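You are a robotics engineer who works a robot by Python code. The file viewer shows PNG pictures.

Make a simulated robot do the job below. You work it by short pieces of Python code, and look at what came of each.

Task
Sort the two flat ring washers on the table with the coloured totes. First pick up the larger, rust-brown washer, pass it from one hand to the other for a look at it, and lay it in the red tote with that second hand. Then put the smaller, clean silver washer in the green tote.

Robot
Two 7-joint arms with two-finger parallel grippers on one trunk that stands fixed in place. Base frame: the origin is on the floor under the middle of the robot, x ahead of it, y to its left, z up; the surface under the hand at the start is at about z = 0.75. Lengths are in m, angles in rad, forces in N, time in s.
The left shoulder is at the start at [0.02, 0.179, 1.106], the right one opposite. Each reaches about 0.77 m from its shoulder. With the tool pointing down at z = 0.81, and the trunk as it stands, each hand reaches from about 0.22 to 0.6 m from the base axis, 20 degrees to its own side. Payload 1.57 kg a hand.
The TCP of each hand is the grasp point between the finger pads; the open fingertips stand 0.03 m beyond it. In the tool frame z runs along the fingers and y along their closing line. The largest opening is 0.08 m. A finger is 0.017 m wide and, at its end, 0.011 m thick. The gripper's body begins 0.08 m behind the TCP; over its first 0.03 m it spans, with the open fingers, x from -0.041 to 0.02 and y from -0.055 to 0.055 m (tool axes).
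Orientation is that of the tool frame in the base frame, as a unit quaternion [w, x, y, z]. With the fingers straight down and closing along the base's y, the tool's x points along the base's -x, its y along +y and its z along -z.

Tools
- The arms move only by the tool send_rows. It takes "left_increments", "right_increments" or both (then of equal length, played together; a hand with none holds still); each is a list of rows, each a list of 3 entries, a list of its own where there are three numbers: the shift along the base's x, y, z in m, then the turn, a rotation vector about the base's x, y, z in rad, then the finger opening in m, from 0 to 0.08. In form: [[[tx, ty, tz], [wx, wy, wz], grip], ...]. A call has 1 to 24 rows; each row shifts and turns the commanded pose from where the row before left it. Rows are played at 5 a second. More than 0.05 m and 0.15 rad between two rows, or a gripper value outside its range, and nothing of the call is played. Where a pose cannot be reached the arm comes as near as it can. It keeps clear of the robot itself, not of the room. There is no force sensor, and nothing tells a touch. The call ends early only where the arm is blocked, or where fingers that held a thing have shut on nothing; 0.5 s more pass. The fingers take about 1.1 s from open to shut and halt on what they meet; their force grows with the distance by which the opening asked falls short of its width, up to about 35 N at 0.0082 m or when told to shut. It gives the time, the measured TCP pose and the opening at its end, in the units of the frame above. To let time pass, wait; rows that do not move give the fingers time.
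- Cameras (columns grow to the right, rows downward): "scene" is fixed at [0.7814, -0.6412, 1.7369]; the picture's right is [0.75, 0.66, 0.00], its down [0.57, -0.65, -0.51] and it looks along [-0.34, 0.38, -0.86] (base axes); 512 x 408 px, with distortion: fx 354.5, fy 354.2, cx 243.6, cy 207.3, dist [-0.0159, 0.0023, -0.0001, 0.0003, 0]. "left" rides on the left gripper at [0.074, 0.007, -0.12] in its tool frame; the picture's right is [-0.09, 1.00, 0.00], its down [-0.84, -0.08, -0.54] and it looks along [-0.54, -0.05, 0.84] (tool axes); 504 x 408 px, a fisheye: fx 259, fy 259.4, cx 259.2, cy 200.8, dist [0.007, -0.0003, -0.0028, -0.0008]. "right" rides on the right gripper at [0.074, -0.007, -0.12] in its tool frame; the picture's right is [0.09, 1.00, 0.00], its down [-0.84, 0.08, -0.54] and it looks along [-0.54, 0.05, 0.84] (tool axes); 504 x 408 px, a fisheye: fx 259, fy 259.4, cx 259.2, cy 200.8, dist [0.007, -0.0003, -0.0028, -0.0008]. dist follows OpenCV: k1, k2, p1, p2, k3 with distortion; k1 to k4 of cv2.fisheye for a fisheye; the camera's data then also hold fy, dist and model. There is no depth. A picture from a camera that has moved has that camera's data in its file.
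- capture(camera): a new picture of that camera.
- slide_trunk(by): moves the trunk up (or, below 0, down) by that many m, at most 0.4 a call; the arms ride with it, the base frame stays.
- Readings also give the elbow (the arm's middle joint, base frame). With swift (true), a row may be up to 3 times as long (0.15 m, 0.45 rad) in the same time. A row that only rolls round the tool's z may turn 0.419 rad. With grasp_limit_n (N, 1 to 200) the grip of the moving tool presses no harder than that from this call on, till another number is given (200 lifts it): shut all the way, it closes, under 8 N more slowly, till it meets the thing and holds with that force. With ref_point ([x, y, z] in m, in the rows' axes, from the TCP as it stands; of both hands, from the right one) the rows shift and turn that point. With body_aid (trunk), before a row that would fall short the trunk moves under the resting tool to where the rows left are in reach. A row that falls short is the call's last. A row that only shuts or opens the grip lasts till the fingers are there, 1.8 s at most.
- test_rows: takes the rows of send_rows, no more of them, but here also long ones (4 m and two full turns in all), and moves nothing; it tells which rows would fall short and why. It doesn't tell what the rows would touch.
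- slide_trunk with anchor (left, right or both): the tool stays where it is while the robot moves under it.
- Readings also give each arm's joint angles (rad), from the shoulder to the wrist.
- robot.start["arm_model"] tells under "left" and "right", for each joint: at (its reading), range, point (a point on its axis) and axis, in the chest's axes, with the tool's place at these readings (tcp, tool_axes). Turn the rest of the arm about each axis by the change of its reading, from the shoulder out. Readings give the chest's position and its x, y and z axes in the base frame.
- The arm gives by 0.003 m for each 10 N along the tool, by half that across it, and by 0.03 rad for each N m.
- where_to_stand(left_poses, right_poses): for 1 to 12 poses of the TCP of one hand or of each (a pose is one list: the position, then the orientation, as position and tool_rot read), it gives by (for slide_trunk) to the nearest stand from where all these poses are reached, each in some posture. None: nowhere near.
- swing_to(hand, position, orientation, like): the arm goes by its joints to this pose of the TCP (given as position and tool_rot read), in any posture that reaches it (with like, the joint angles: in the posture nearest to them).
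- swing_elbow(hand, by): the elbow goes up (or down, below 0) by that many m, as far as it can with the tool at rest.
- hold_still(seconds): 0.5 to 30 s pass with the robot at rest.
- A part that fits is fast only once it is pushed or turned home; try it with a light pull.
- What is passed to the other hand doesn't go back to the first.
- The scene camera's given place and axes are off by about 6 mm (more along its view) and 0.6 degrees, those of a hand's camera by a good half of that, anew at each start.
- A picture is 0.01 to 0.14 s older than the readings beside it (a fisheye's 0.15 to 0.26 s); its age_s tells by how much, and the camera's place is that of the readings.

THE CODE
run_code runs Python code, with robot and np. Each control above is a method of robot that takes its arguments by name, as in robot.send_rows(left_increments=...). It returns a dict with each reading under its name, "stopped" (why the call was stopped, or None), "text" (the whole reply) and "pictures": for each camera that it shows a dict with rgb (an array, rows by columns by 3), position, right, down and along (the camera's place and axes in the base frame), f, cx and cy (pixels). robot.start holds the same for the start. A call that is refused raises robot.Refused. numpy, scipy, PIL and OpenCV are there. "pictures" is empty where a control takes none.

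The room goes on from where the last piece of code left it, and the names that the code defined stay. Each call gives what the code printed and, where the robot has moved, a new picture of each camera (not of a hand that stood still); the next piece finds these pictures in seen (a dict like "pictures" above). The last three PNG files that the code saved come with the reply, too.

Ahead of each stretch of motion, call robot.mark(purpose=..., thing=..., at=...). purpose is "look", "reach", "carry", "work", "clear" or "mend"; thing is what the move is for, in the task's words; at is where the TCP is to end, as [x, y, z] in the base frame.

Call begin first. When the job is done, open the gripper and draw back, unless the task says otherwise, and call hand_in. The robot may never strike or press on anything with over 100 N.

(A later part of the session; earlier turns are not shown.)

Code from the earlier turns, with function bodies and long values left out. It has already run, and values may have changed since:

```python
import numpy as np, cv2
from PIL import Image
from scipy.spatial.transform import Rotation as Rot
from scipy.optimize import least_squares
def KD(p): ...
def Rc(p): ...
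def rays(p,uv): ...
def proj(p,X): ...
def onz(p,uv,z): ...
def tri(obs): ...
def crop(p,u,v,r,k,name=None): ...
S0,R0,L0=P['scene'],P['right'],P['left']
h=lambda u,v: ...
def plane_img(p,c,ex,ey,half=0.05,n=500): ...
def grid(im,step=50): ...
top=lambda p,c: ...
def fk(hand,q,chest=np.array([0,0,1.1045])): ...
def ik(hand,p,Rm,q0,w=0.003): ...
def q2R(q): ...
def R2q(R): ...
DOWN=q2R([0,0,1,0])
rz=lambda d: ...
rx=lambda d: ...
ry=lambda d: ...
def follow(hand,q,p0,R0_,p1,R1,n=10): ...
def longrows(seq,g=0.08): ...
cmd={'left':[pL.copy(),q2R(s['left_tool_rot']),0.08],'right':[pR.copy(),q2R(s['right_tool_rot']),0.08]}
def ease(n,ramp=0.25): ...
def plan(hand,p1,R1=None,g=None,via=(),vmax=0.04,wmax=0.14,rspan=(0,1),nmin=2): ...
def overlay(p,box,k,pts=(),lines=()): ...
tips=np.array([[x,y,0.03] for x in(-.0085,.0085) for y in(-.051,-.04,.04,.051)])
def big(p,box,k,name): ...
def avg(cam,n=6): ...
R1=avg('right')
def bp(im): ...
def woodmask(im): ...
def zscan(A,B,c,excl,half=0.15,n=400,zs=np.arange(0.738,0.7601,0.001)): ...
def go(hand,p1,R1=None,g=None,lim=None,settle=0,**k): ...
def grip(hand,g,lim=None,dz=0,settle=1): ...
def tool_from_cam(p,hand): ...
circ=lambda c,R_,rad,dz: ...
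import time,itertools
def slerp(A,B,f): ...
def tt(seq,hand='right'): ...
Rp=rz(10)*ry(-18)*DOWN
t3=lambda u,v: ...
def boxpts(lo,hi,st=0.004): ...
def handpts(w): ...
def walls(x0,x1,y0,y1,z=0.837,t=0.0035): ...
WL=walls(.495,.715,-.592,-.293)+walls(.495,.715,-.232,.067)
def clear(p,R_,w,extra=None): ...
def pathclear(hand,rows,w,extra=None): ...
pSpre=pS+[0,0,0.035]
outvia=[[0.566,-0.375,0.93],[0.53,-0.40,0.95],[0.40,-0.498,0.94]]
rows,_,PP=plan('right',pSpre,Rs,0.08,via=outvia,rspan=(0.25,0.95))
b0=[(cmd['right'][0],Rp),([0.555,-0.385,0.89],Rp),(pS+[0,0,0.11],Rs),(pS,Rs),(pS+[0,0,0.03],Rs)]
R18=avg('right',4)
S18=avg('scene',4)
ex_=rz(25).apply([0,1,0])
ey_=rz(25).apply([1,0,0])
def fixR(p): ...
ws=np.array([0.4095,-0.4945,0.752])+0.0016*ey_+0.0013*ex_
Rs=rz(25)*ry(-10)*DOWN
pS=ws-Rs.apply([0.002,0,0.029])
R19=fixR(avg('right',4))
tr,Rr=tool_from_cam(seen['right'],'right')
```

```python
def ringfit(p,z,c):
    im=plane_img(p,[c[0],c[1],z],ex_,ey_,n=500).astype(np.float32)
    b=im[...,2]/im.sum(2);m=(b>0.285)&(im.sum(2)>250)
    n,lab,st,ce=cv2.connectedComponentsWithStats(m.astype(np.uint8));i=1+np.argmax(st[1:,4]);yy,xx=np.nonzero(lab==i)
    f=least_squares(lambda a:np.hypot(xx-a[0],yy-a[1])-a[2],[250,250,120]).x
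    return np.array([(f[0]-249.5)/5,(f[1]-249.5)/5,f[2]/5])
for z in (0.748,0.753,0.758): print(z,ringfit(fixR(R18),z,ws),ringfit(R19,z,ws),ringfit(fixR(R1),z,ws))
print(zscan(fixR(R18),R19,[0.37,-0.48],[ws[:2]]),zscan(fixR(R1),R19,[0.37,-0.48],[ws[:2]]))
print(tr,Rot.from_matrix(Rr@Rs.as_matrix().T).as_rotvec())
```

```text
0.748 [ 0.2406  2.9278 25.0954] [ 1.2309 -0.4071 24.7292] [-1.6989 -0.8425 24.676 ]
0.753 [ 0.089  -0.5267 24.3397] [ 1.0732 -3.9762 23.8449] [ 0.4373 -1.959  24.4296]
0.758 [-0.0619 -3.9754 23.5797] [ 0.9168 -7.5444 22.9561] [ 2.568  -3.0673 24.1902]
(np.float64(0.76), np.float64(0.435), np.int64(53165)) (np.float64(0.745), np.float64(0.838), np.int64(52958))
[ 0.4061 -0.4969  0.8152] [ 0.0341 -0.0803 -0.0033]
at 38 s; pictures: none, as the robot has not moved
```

```python
r=robot.hold_still(seconds=0.5);print(r['right_position'],r['right_tool_rot'])
p=avg('right',4);R20=fixR(p);print(tool_from_cam(p,'right')[0])
for z in (0.748,0.753,0.758): print(z,ringfit(fixR(R18),z,ws),ringfit(R20,z,ws))
Image.fromarray(grid(plane_img(R20,[ws[0],ws[1],0.753],ex_,ey_,n=1000),100)).save('rect.png')
```

```text
[0.4087, -0.4943, 0.7812] [0.086, -0.214, 0.973, 0.02]
[ 0.4076 -0.4938  0.7798]
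0.748 [ 0.2406  2.9278 25.0954] [ 1.2583 -0.3561 24.7462]
0.753 [ 0.089  -0.5267 24.3397] [ 1.1018 -3.932  23.8602]
0.758 [-0.0619 -3.9754 23.5797] [ 0.9439 -7.5016 22.9692]
at 39 s; pictures: scene, rect.png
```

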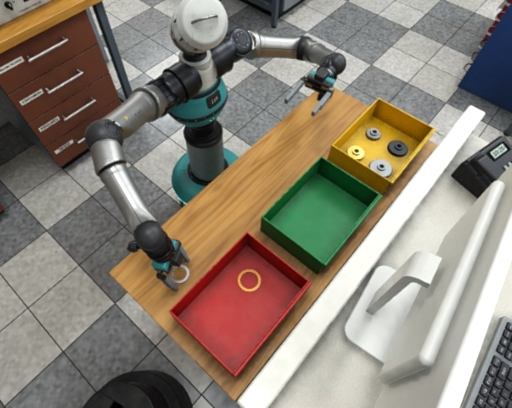

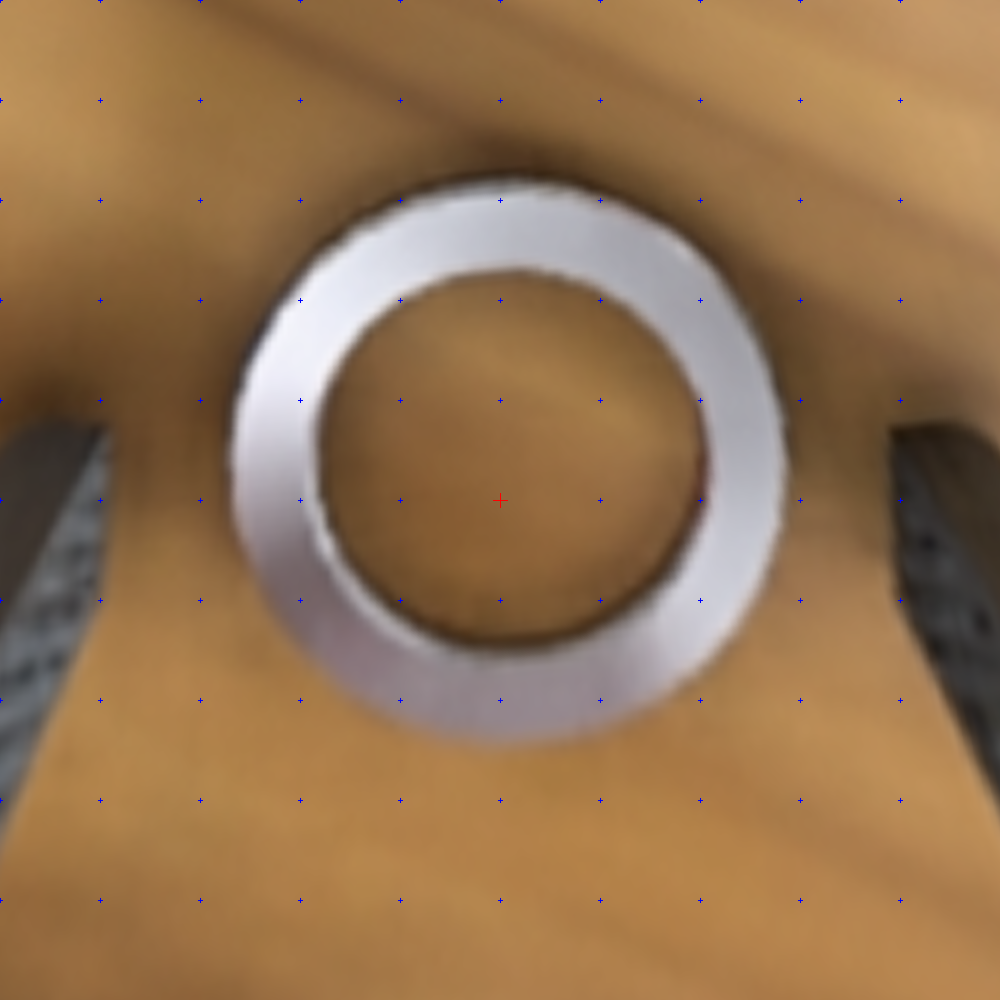

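```python
tip=pS+Rs.apply([0,0,0.03]);Rs=rz(25)*ry(-5)*DOWN
pS=tip-0.0032*ey_+0.001*ex_-Rs.apply([0,0,0.03]);pS[2]=0.7798
robot.mark(purpose='reach',thing='silver washer',at=pS.tolist())
r=go('right',pS,Rs,settle=1)
r=grip('right',0.0,lim=15)
p=avg('right',4);R21=fixR(p);print(tool_from_cam(p,'right')[0],pS)
print(ringfit(R21,0.753,ws))
Image.fromarray(grid(plane_img(R21,[ws[0],ws[1],0.753],ex_,ey_,n=1000),100)).save('rect.png')
```

```text
3 rows; stopped: None clock 39.4
{'right_position': [0.4107, -0.4925, 0.7808], 'right_tool_rot': [0.047, -0.215, 0.975, 0.011], 'right_grip_width': 0.0798, 'right_joint angles': [-0.686, 2.196, 0.072, 1.211, -0.744, 1.098, 2.405], 'right_elbow': [0.1511, -0.4142, 1.0758], "right joints allow a turn about the tool's z of": [1.047, -5.585]}
stopped None clock 41.6 {'right_position': [0.4076, -0.4934, 0.7811], 'right_tool_rot': [0.043, -0.216, 0.976, 0.01], 'right_grip_width': 0.0549, 'right_joint angles': [-0.686, 2.201, 0.068, 1.211, -0.747, 1.103, 2.407], 'right_elbow': [0.1513, -0.4124, 1.0769], "right joints allow a turn about the tool's z of": [1.047, -5.585]}
[ 0.4065 -0.494   0.7799] [ 0.4067 -0.4933  0.7798]
[ 0.2618 -4.6202 24.0235]
at 42 s; pictures: scene, right, rect.png
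```

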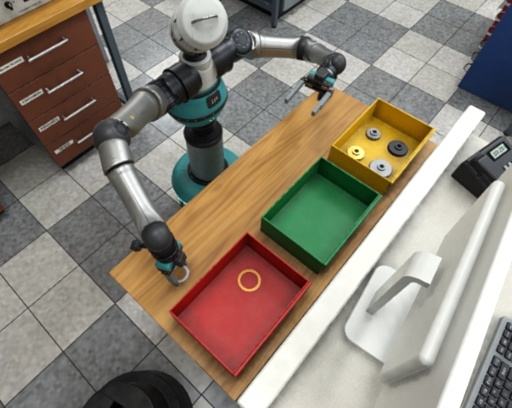

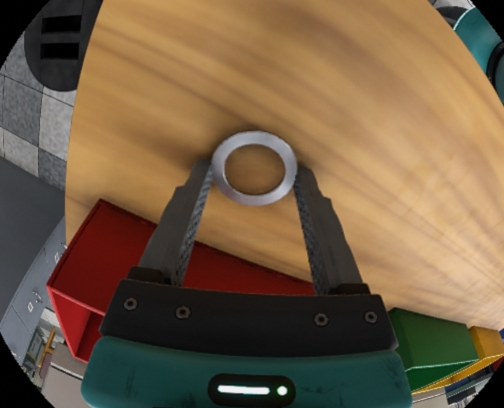

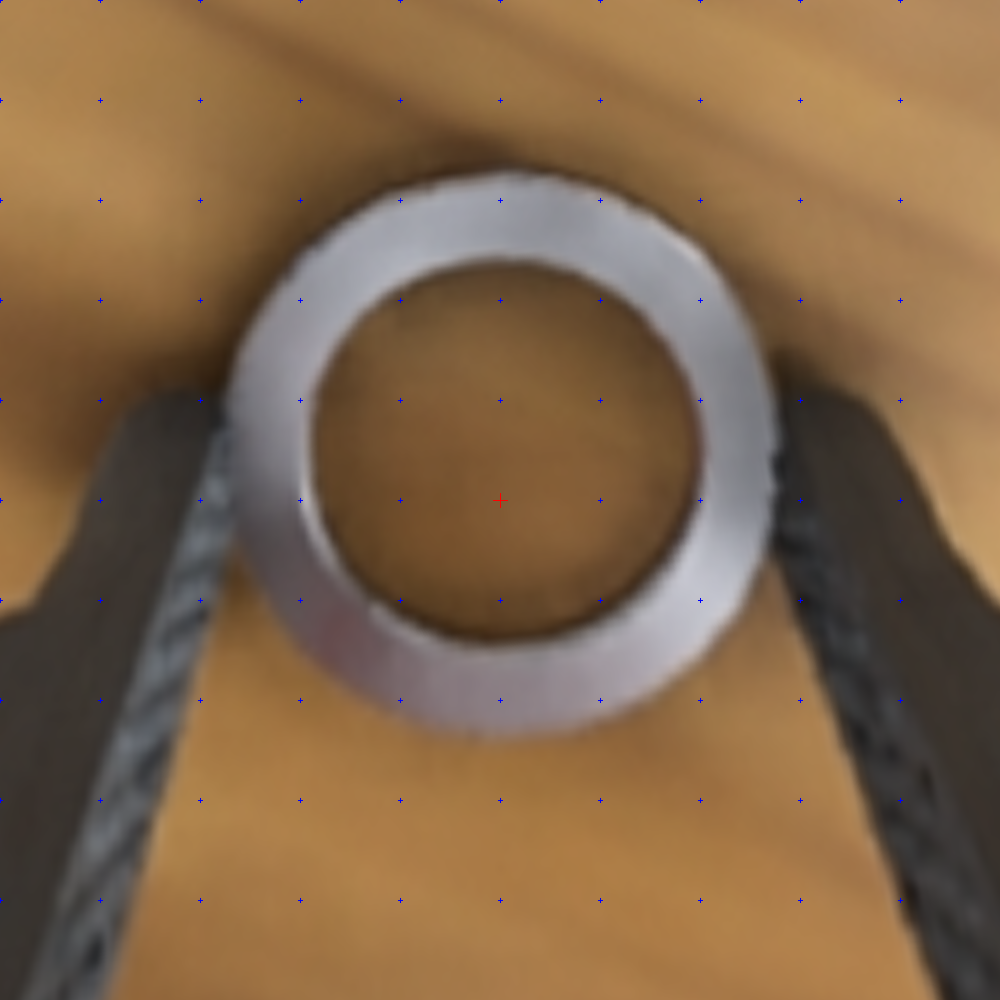

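```python
robot.mark(purpose='carry',thing='silver washer',at=[0.566,-0.163,0.789])
r=go('right',pS+[0,0.003,0.04],vmax=0.02)
R22=avg('right',4)
Image.fromarray(np.hstack([np.array(crop(p,255,168,55,6)) for p in (R21,R22)])).save('hold.png')
ringp=circ(np.array([0.002,0,0.029]),np.eye(3),0.0285,0.002)
for yaw,tilt,pg in ((45,24,[0.566,-0.163]),(42,25,[0.568,-0.162]),(42,26,[0.570,-0.160])):
    Rg=rz(yaw)*ry(-tilt)*DOWN;ph=np.array([pg[0]-0.004,pg[1]-0.004,0.865])
    rows,_,PP=plan('right',ph,Rg,via=[[0.41,-0.46,0.91],[0.50,-0.24,0.93]],vmax=0.033)
    print(len(rows),PP[:,2].max(),pathclear('right',rows,0.056,ringp).min(),robot.test_rows(right_increments=rows+[[[0.002,0.002,-0.04],[0,0,0],0]]*2)['text'],clear(np.array(pg+[0.788]),Rg,0.063))
```

```text
5 rows; stopped: None clock 42.9
{'right_position': [0.4079, -0.4904, 0.8181], 'right_tool_rot': [0.043, -0.216, 0.976, 0.01], 'right_grip_width': 0.0546, 'right_joint angles': [-0.604, 2.218, 0.075, 1.197, -0.759, 1.199, 2.421], 'right_elbow': [0.1458, -0.4087, 1.0913], "right joints allow a turn about the tool's z of": [0.873, -5.585]}
15 0.9029476994564333 0.012 right hand would fall short: row 17 (row 17: joint 1, 2 at its end (1 is at the shoulder); short by 0.007 m and 0.0 rad; another posture of the arm reaches the last pose; with body_aid the robot looks for a place from which the rows are in reach) 0.008689513469592281
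15 0.9029269665193375 0.012 every row is in reach 0.008615653996011163
15 0.9028957165429808 0.013 every row is in reach 0.009706887470610373
at 43 s; pictures: scene, right, hold.png
```

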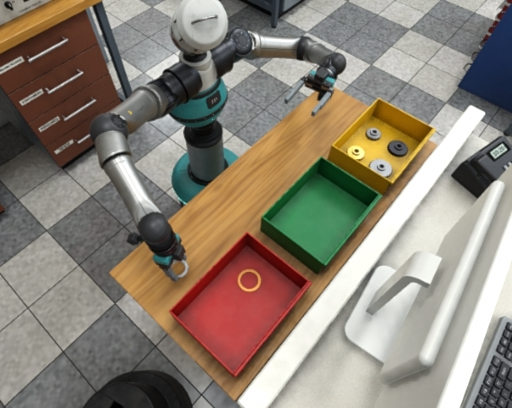

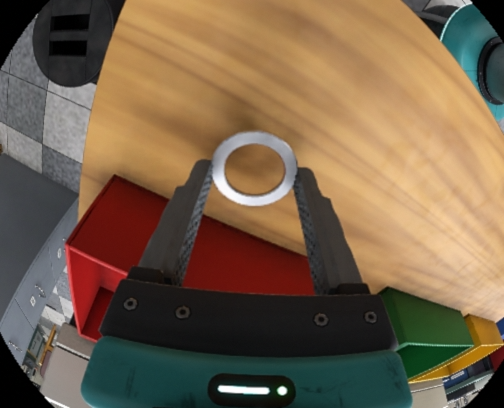

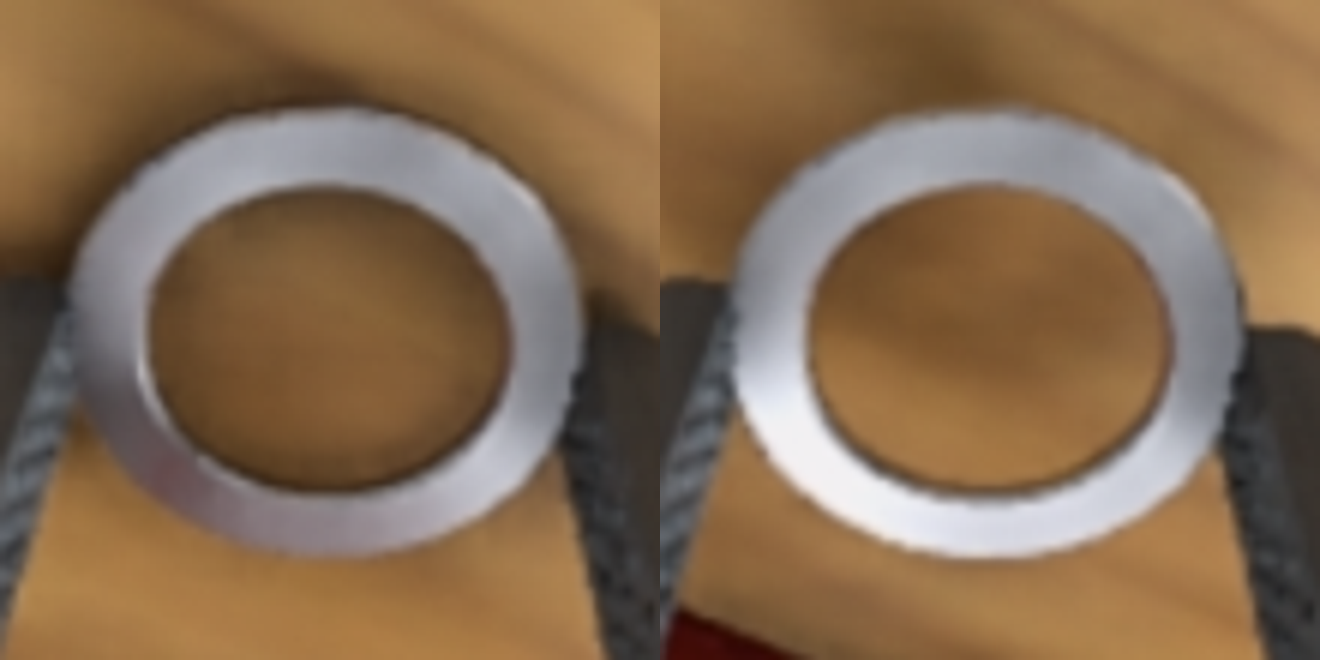

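```python
Rg=rz(42)*ry(-25)*DOWN;pg=[0.568,-0.162];ph=np.array([0.564,-0.166,0.872]);via=[[0.41,-0.46,0.92],[0.50,-0.24,0.94]]
rows,_,PP=plan('right',ph,Rg,via=via,vmax=0.033);print(pathclear('right',rows,0.056,ringp))
robot.mark(purpose='carry',thing='silver washer',at=pg+[0.789])
r=go('right',ph,Rg,via=via,vmax=0.033,settle=2)
p=avg('right',4);R23=fixR(p);print(tool_from_cam(p,'right')[0])
def rect(x0,x1,y0,y1,z):
    c=np.array([[x0,y0,z],[x1,y0,z],[x1,y1,z],[x0,y1,z],[x0,y0,z]]);return np.vstack([np.linspace(a,b,30) for a,b in zip(c[:-1],c[1:])])
Image.fromarray(overlay(R23,(0,0,504,408),3,(),[rect(.4985,.7115,-.2285,.0635,.837),rect(.4985,.7115,-.2285,.0635,.754)])).save('ov.png')
```

```text
[0.059 0.059 0.057 0.056 0.052 0.049 0.045 0.042 0.04  0.04  0.039 0.04
 0.041 0.042 0.042 0.042 0.04  0.038 0.036 0.036 0.035 0.029 0.024 0.02
 0.02  0.025 0.028 0.033 0.035 0.036]
17 rows; stopped: None clock 46.4
{'right_position': [0.5655, -0.1663, 0.8726], 'right_tool_rot': [0.202, -0.35, 0.911, 0.077], 'right_grip_width': 0.0546, 'right_joint angles': [-1.021, 2.56, 0.918, 1.216, -0.895, 1.033, 2.813], 'right_elbow': [0.2487, -0.3204, 1.0802], "right joints allow a turn about the tool's z of": [0.175, -5.76]}
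[ 0.5644 -0.1668  0.8721]
at 46 s; pictures: scene, right, left, ov.png
```

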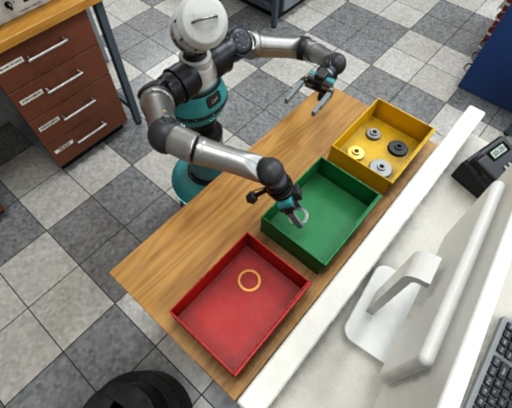

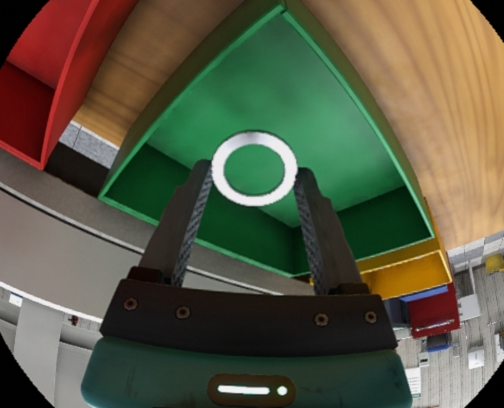

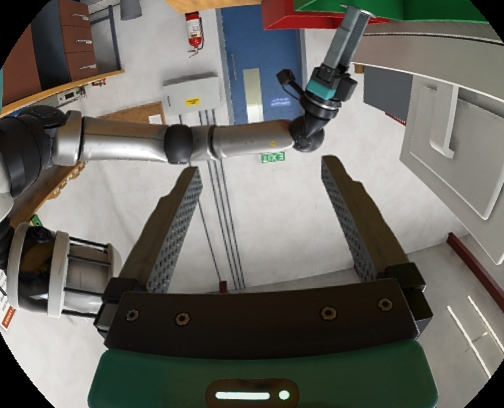

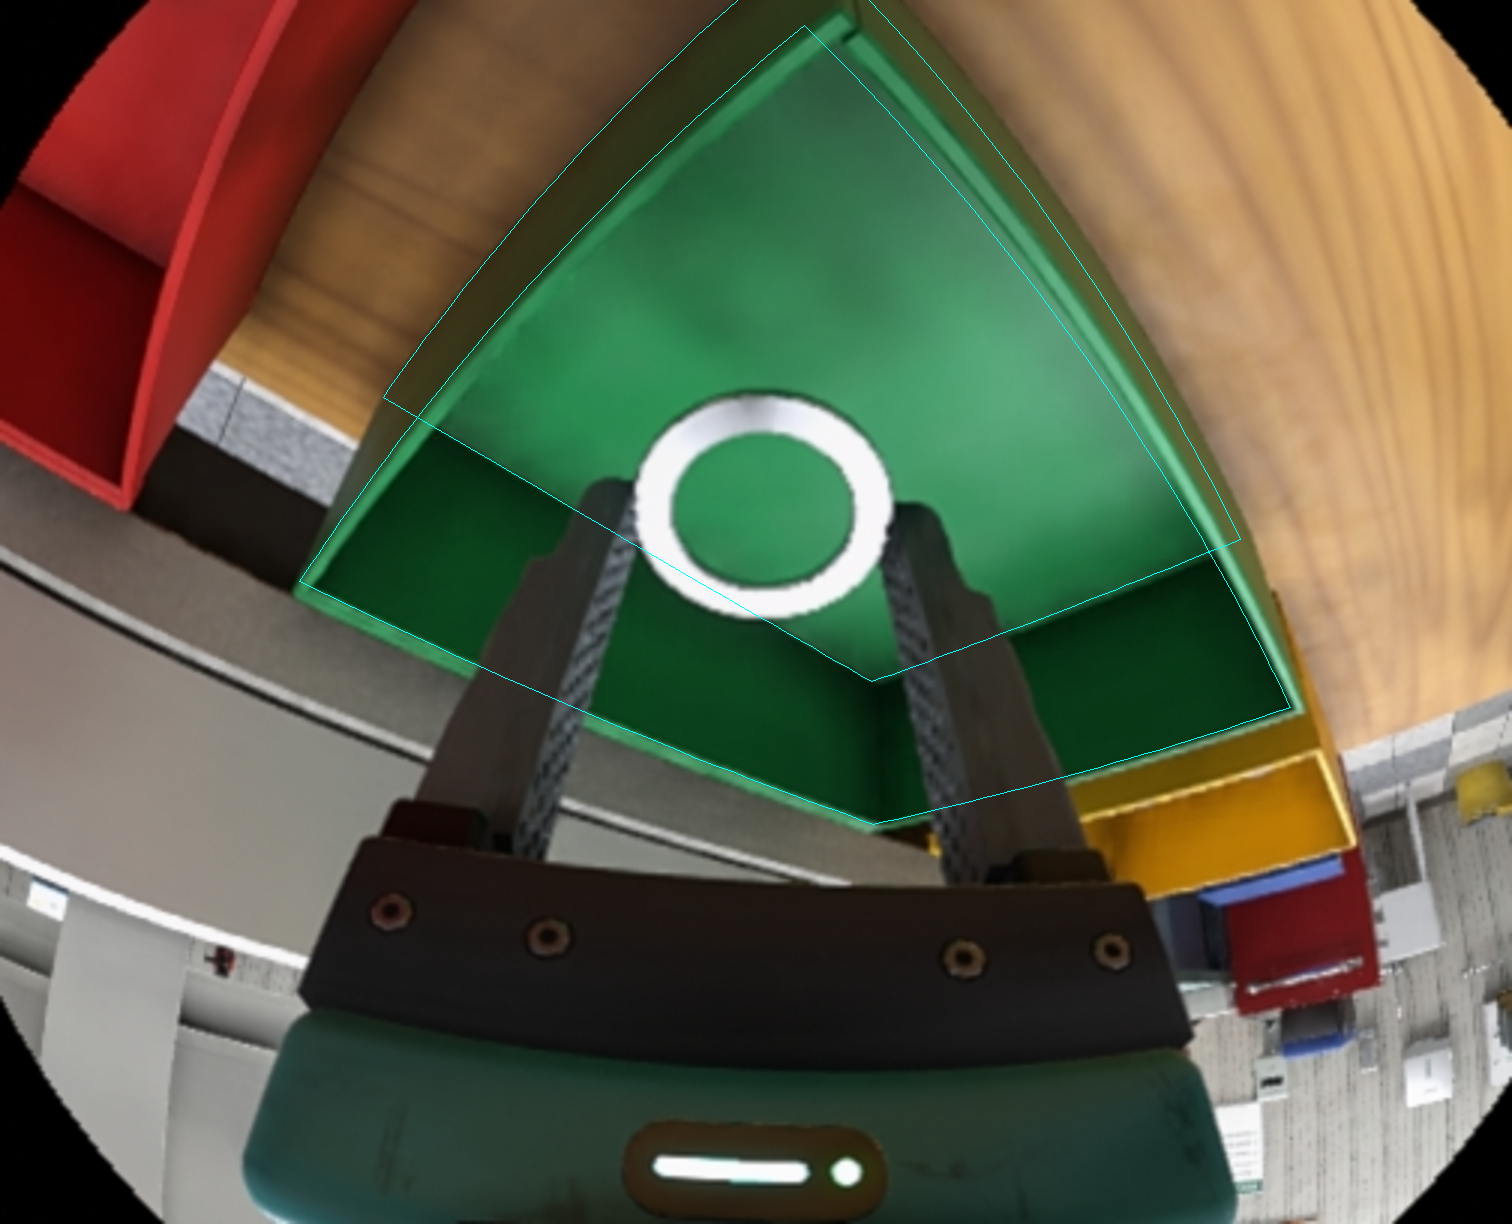

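```python
print(onz(R23,[t3(843,42),t3(600,235),t3(1050,282)],0.837))
WL=walls(.495,.715,-.595,-.296)+walls(.493,.713,-.228,.069)
pG=np.array([0.566,-0.159,0.7875]);print(clear(pG,Rg,0.063))
robot.mark(purpose='carry',thing='silver washer',at=pG.tolist())
r=go('right',pG,vmax=0.016,settle=2)
R24=avg('right',4);S24=avg('scene',4)
Image.fromarray(np.hstack([np.array(crop(R24,255,168,60,6)),np.array(crop(S24,298,215,45,8))])).save('hold.png')
```

```text
[[ 0.4962 -0.2229  0.837 ]
 [ 0.5476 -0.2252  0.837 ]
 [ 0.4956 -0.1678  0.837 ]]
0.007565113462442483
10 rows; stopped: None clock 48.5
{'right_position': [0.5674, -0.1595, 0.7868], 'right_tool_rot': [0.202, -0.35, 0.911, 0.077], 'right_grip_width': 0.0546, 'right_joint angles': [-1.162, 2.559, 0.88, 1.278, -0.965, 0.841, 2.843], 'right_elbow': [0.2597, -0.3205, 1.0466], "right joints allow a turn about the tool's z of": [0.175, -5.76]}
at 49 s; pictures: scene, right, left, hold.png
```

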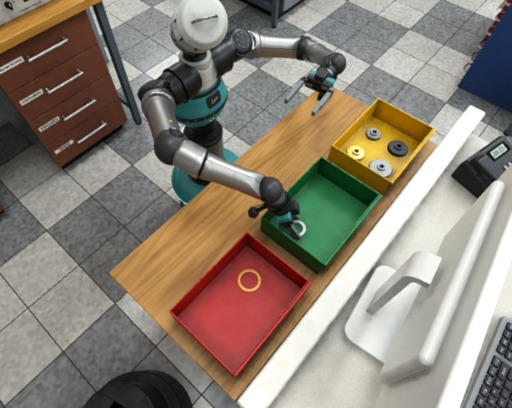

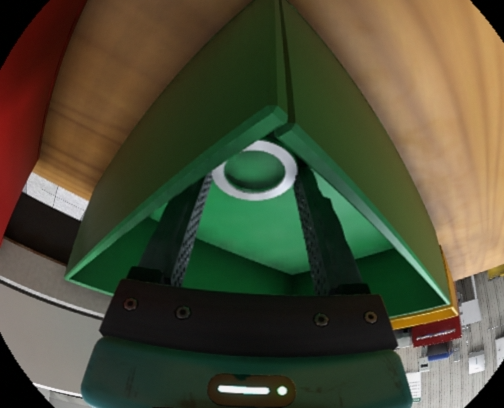

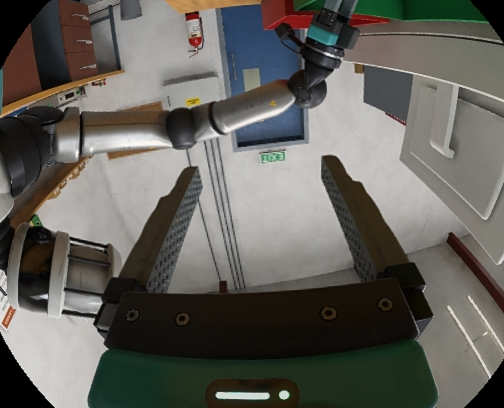

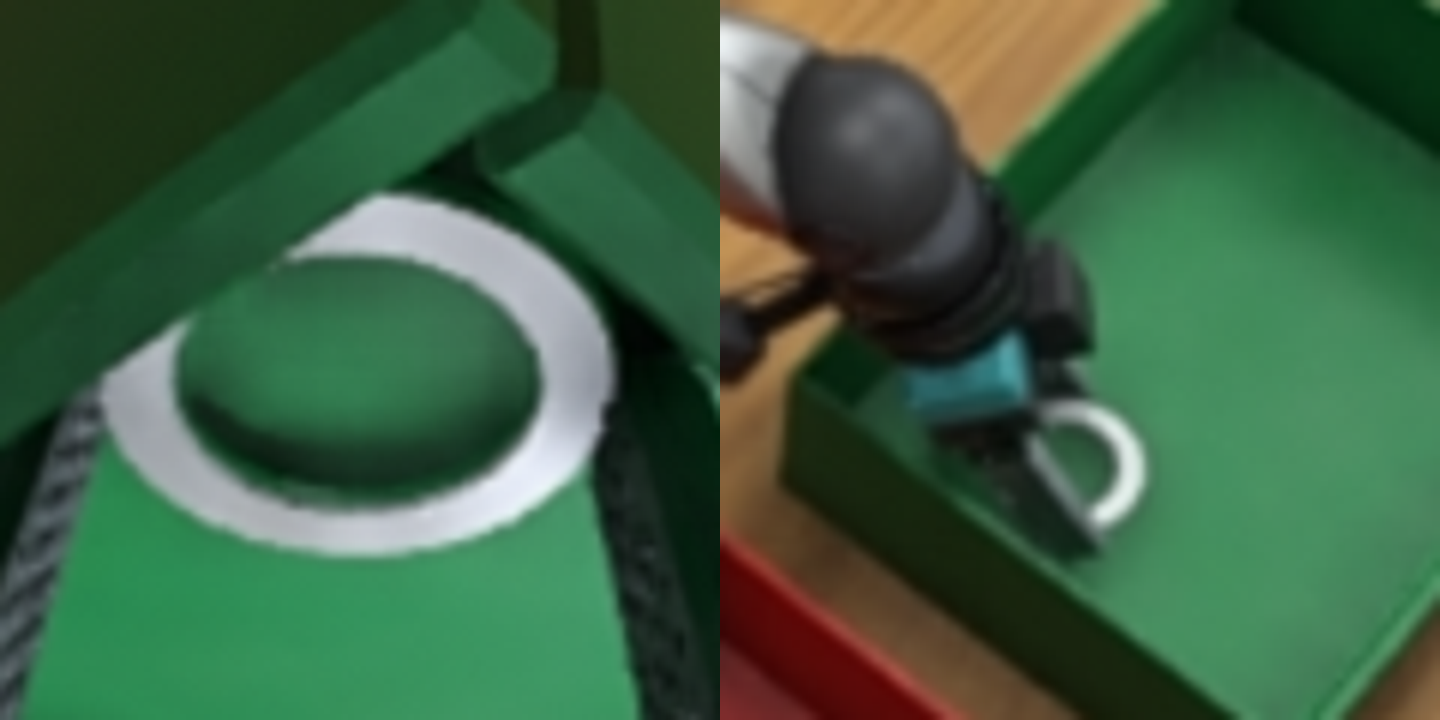

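```python
pE=np.array([0.47,-0.26,0.97])
robot.mark(purpose='clear',thing='silver washer',at=pE.tolist())
rows,end,PP=plan('right',pE,Rg,0.08,via=[[0.563,-0.162,0.89],[0.55,-0.175,0.95]],vmax=0.033)
for i,row in enumerate(rows):
    if PP[i][2]<0.86: row[2]=0.064
t=robot.test_rows(right_increments=rows)['text'];print(t,pathclear('right',rows,0.064))
if 'every row' in t:
    r=grip('right',0.064,settle=1)
    r=robot.send_rows(right_increments=rows+[[[0,0,0],[0,0,0],0.08]]*2);cmd['right']=end;print(r['stopped'],r['text'])
    SF=avg('scene',4);RF=fixR(avg('right',4))
    big(SF,(100,70,450,390),3,'S.png')
    Image.fromarray(((SF['rgb'].astype(float)+S0['rgb'])/2).astype(np.uint8)).crop((100,70,450,390)).resize((1050,960),Image.BICUBIC).save('blend.png')
```

```text
every row is in reach [0.008 0.009 0.011 0.013 0.017 0.02  0.026 0.029 0.031 0.038 0.046 0.056
 0.065 0.075 0.082 0.088 0.094 0.1   0.101 0.102 0.102 0.102]
stopped None clock 49.3 {'right_position': [0.5673, -0.1598, 0.7868], 'right_tool_rot': [0.201, -0.349, 0.912, 0.078], 'right_grip_width': 0.0634, 'right_joint angles': [-1.162, 2.559, 0.88, 1.278, -0.963, 0.843, 2.843], 'right_elbow': [0.2597, -0.3205, 1.0466], "right joints allow a turn about the tool's z of": [0.175, -5.76]}
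None clock: 52.0
left_position: [0.3791, 0.09, 0.9847]
left_tool_rot: [0.53, 0.466, 0.532, -0.468]
left_grip_width: 0.0796
left_joint angles: [0.803, 1.084, -0.51, 1.983, 2.534, -0.864, -0.962]
left_elbow: [0.1439, 0.4288, 0.8744]
right_position: [0.47, -0.2615, 0.9679]
right_tool_rot: [0.202, -0.35, 0.911, 0.076]
right_grip_width: 0.0794
right_joint angles: [-0.642, 2.222, 0.874, 1.466, -0.93, 1.312, 2.796]
right_elbow: [0.1509, -0.3963, 1.104]
right joints allow a turn about the tool's z of: [0.524, -5.934]
trunk travel left (down, up): [-0.014, 0.556]
chest position: [0.0011, -0.0006, 0.9604]
chest axes: [[1.0, 0.0, 0.0], [0.0, 1.0, 0.0], [0.0, 0.0, 1.0]]
at 52 s; pictures: scene, right, S.png, blend.png
```

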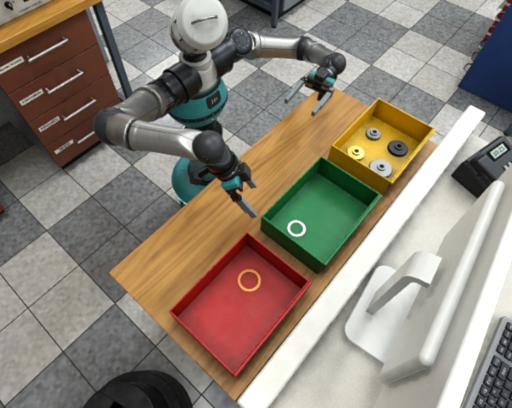

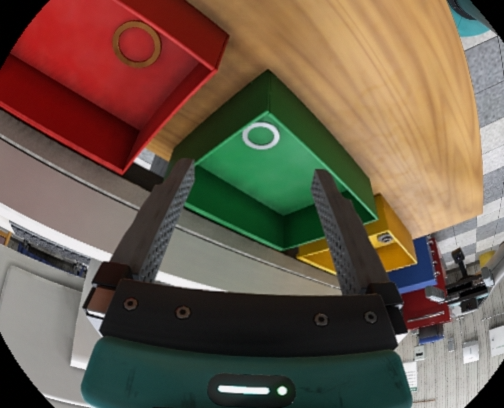

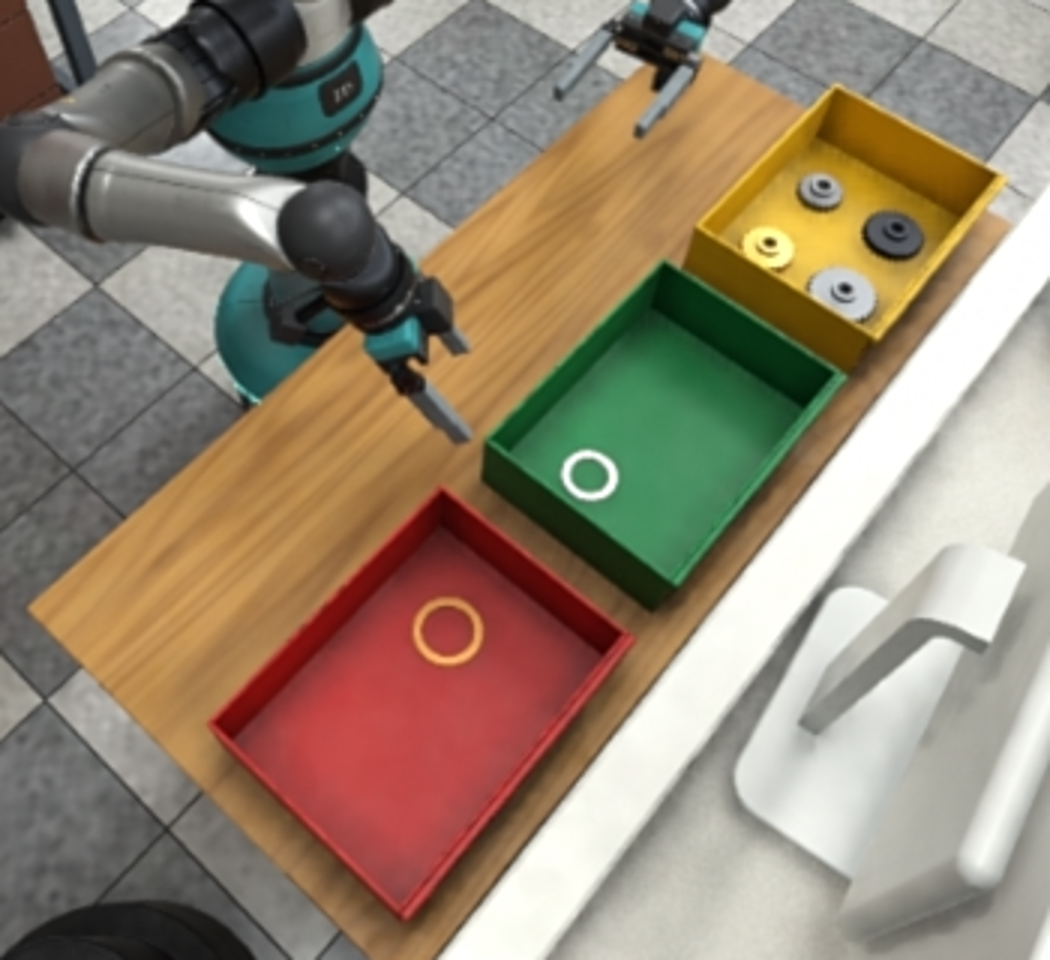

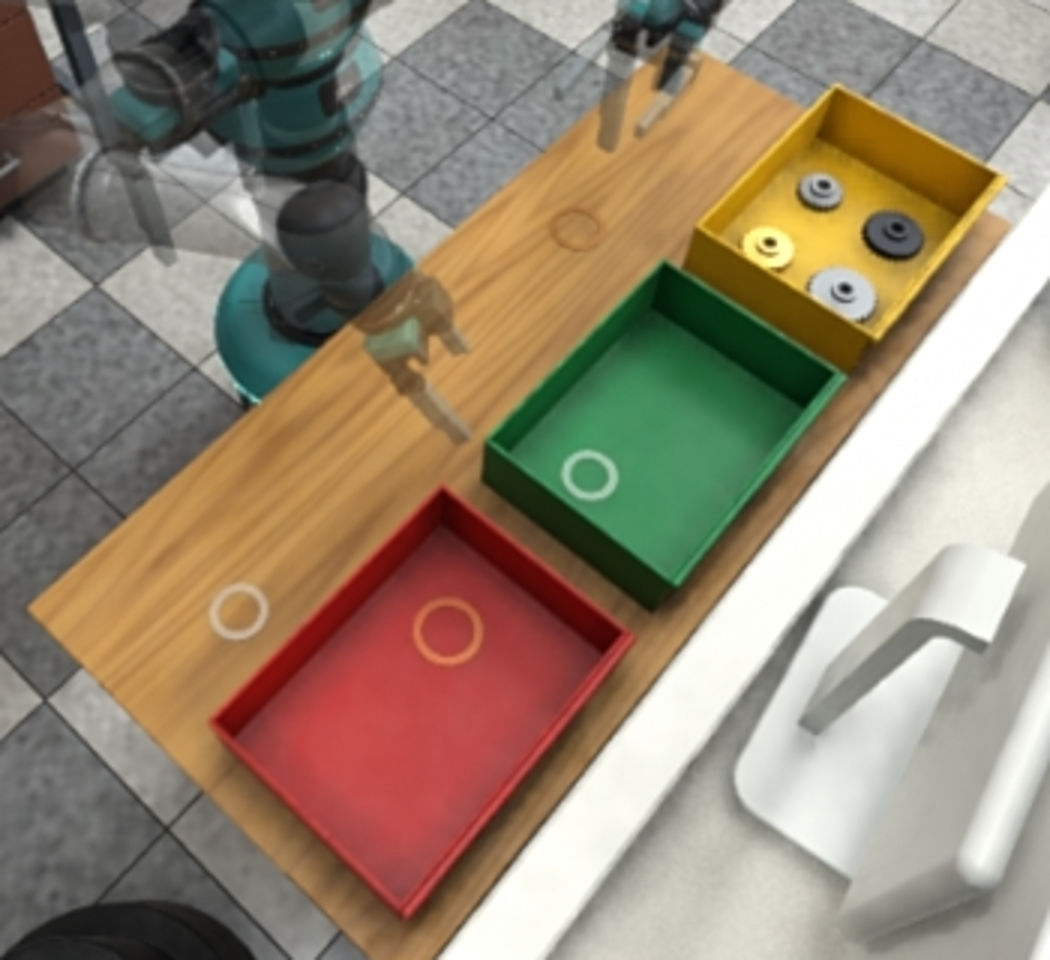

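Request:
hand_in()

```text
Handed in.
```

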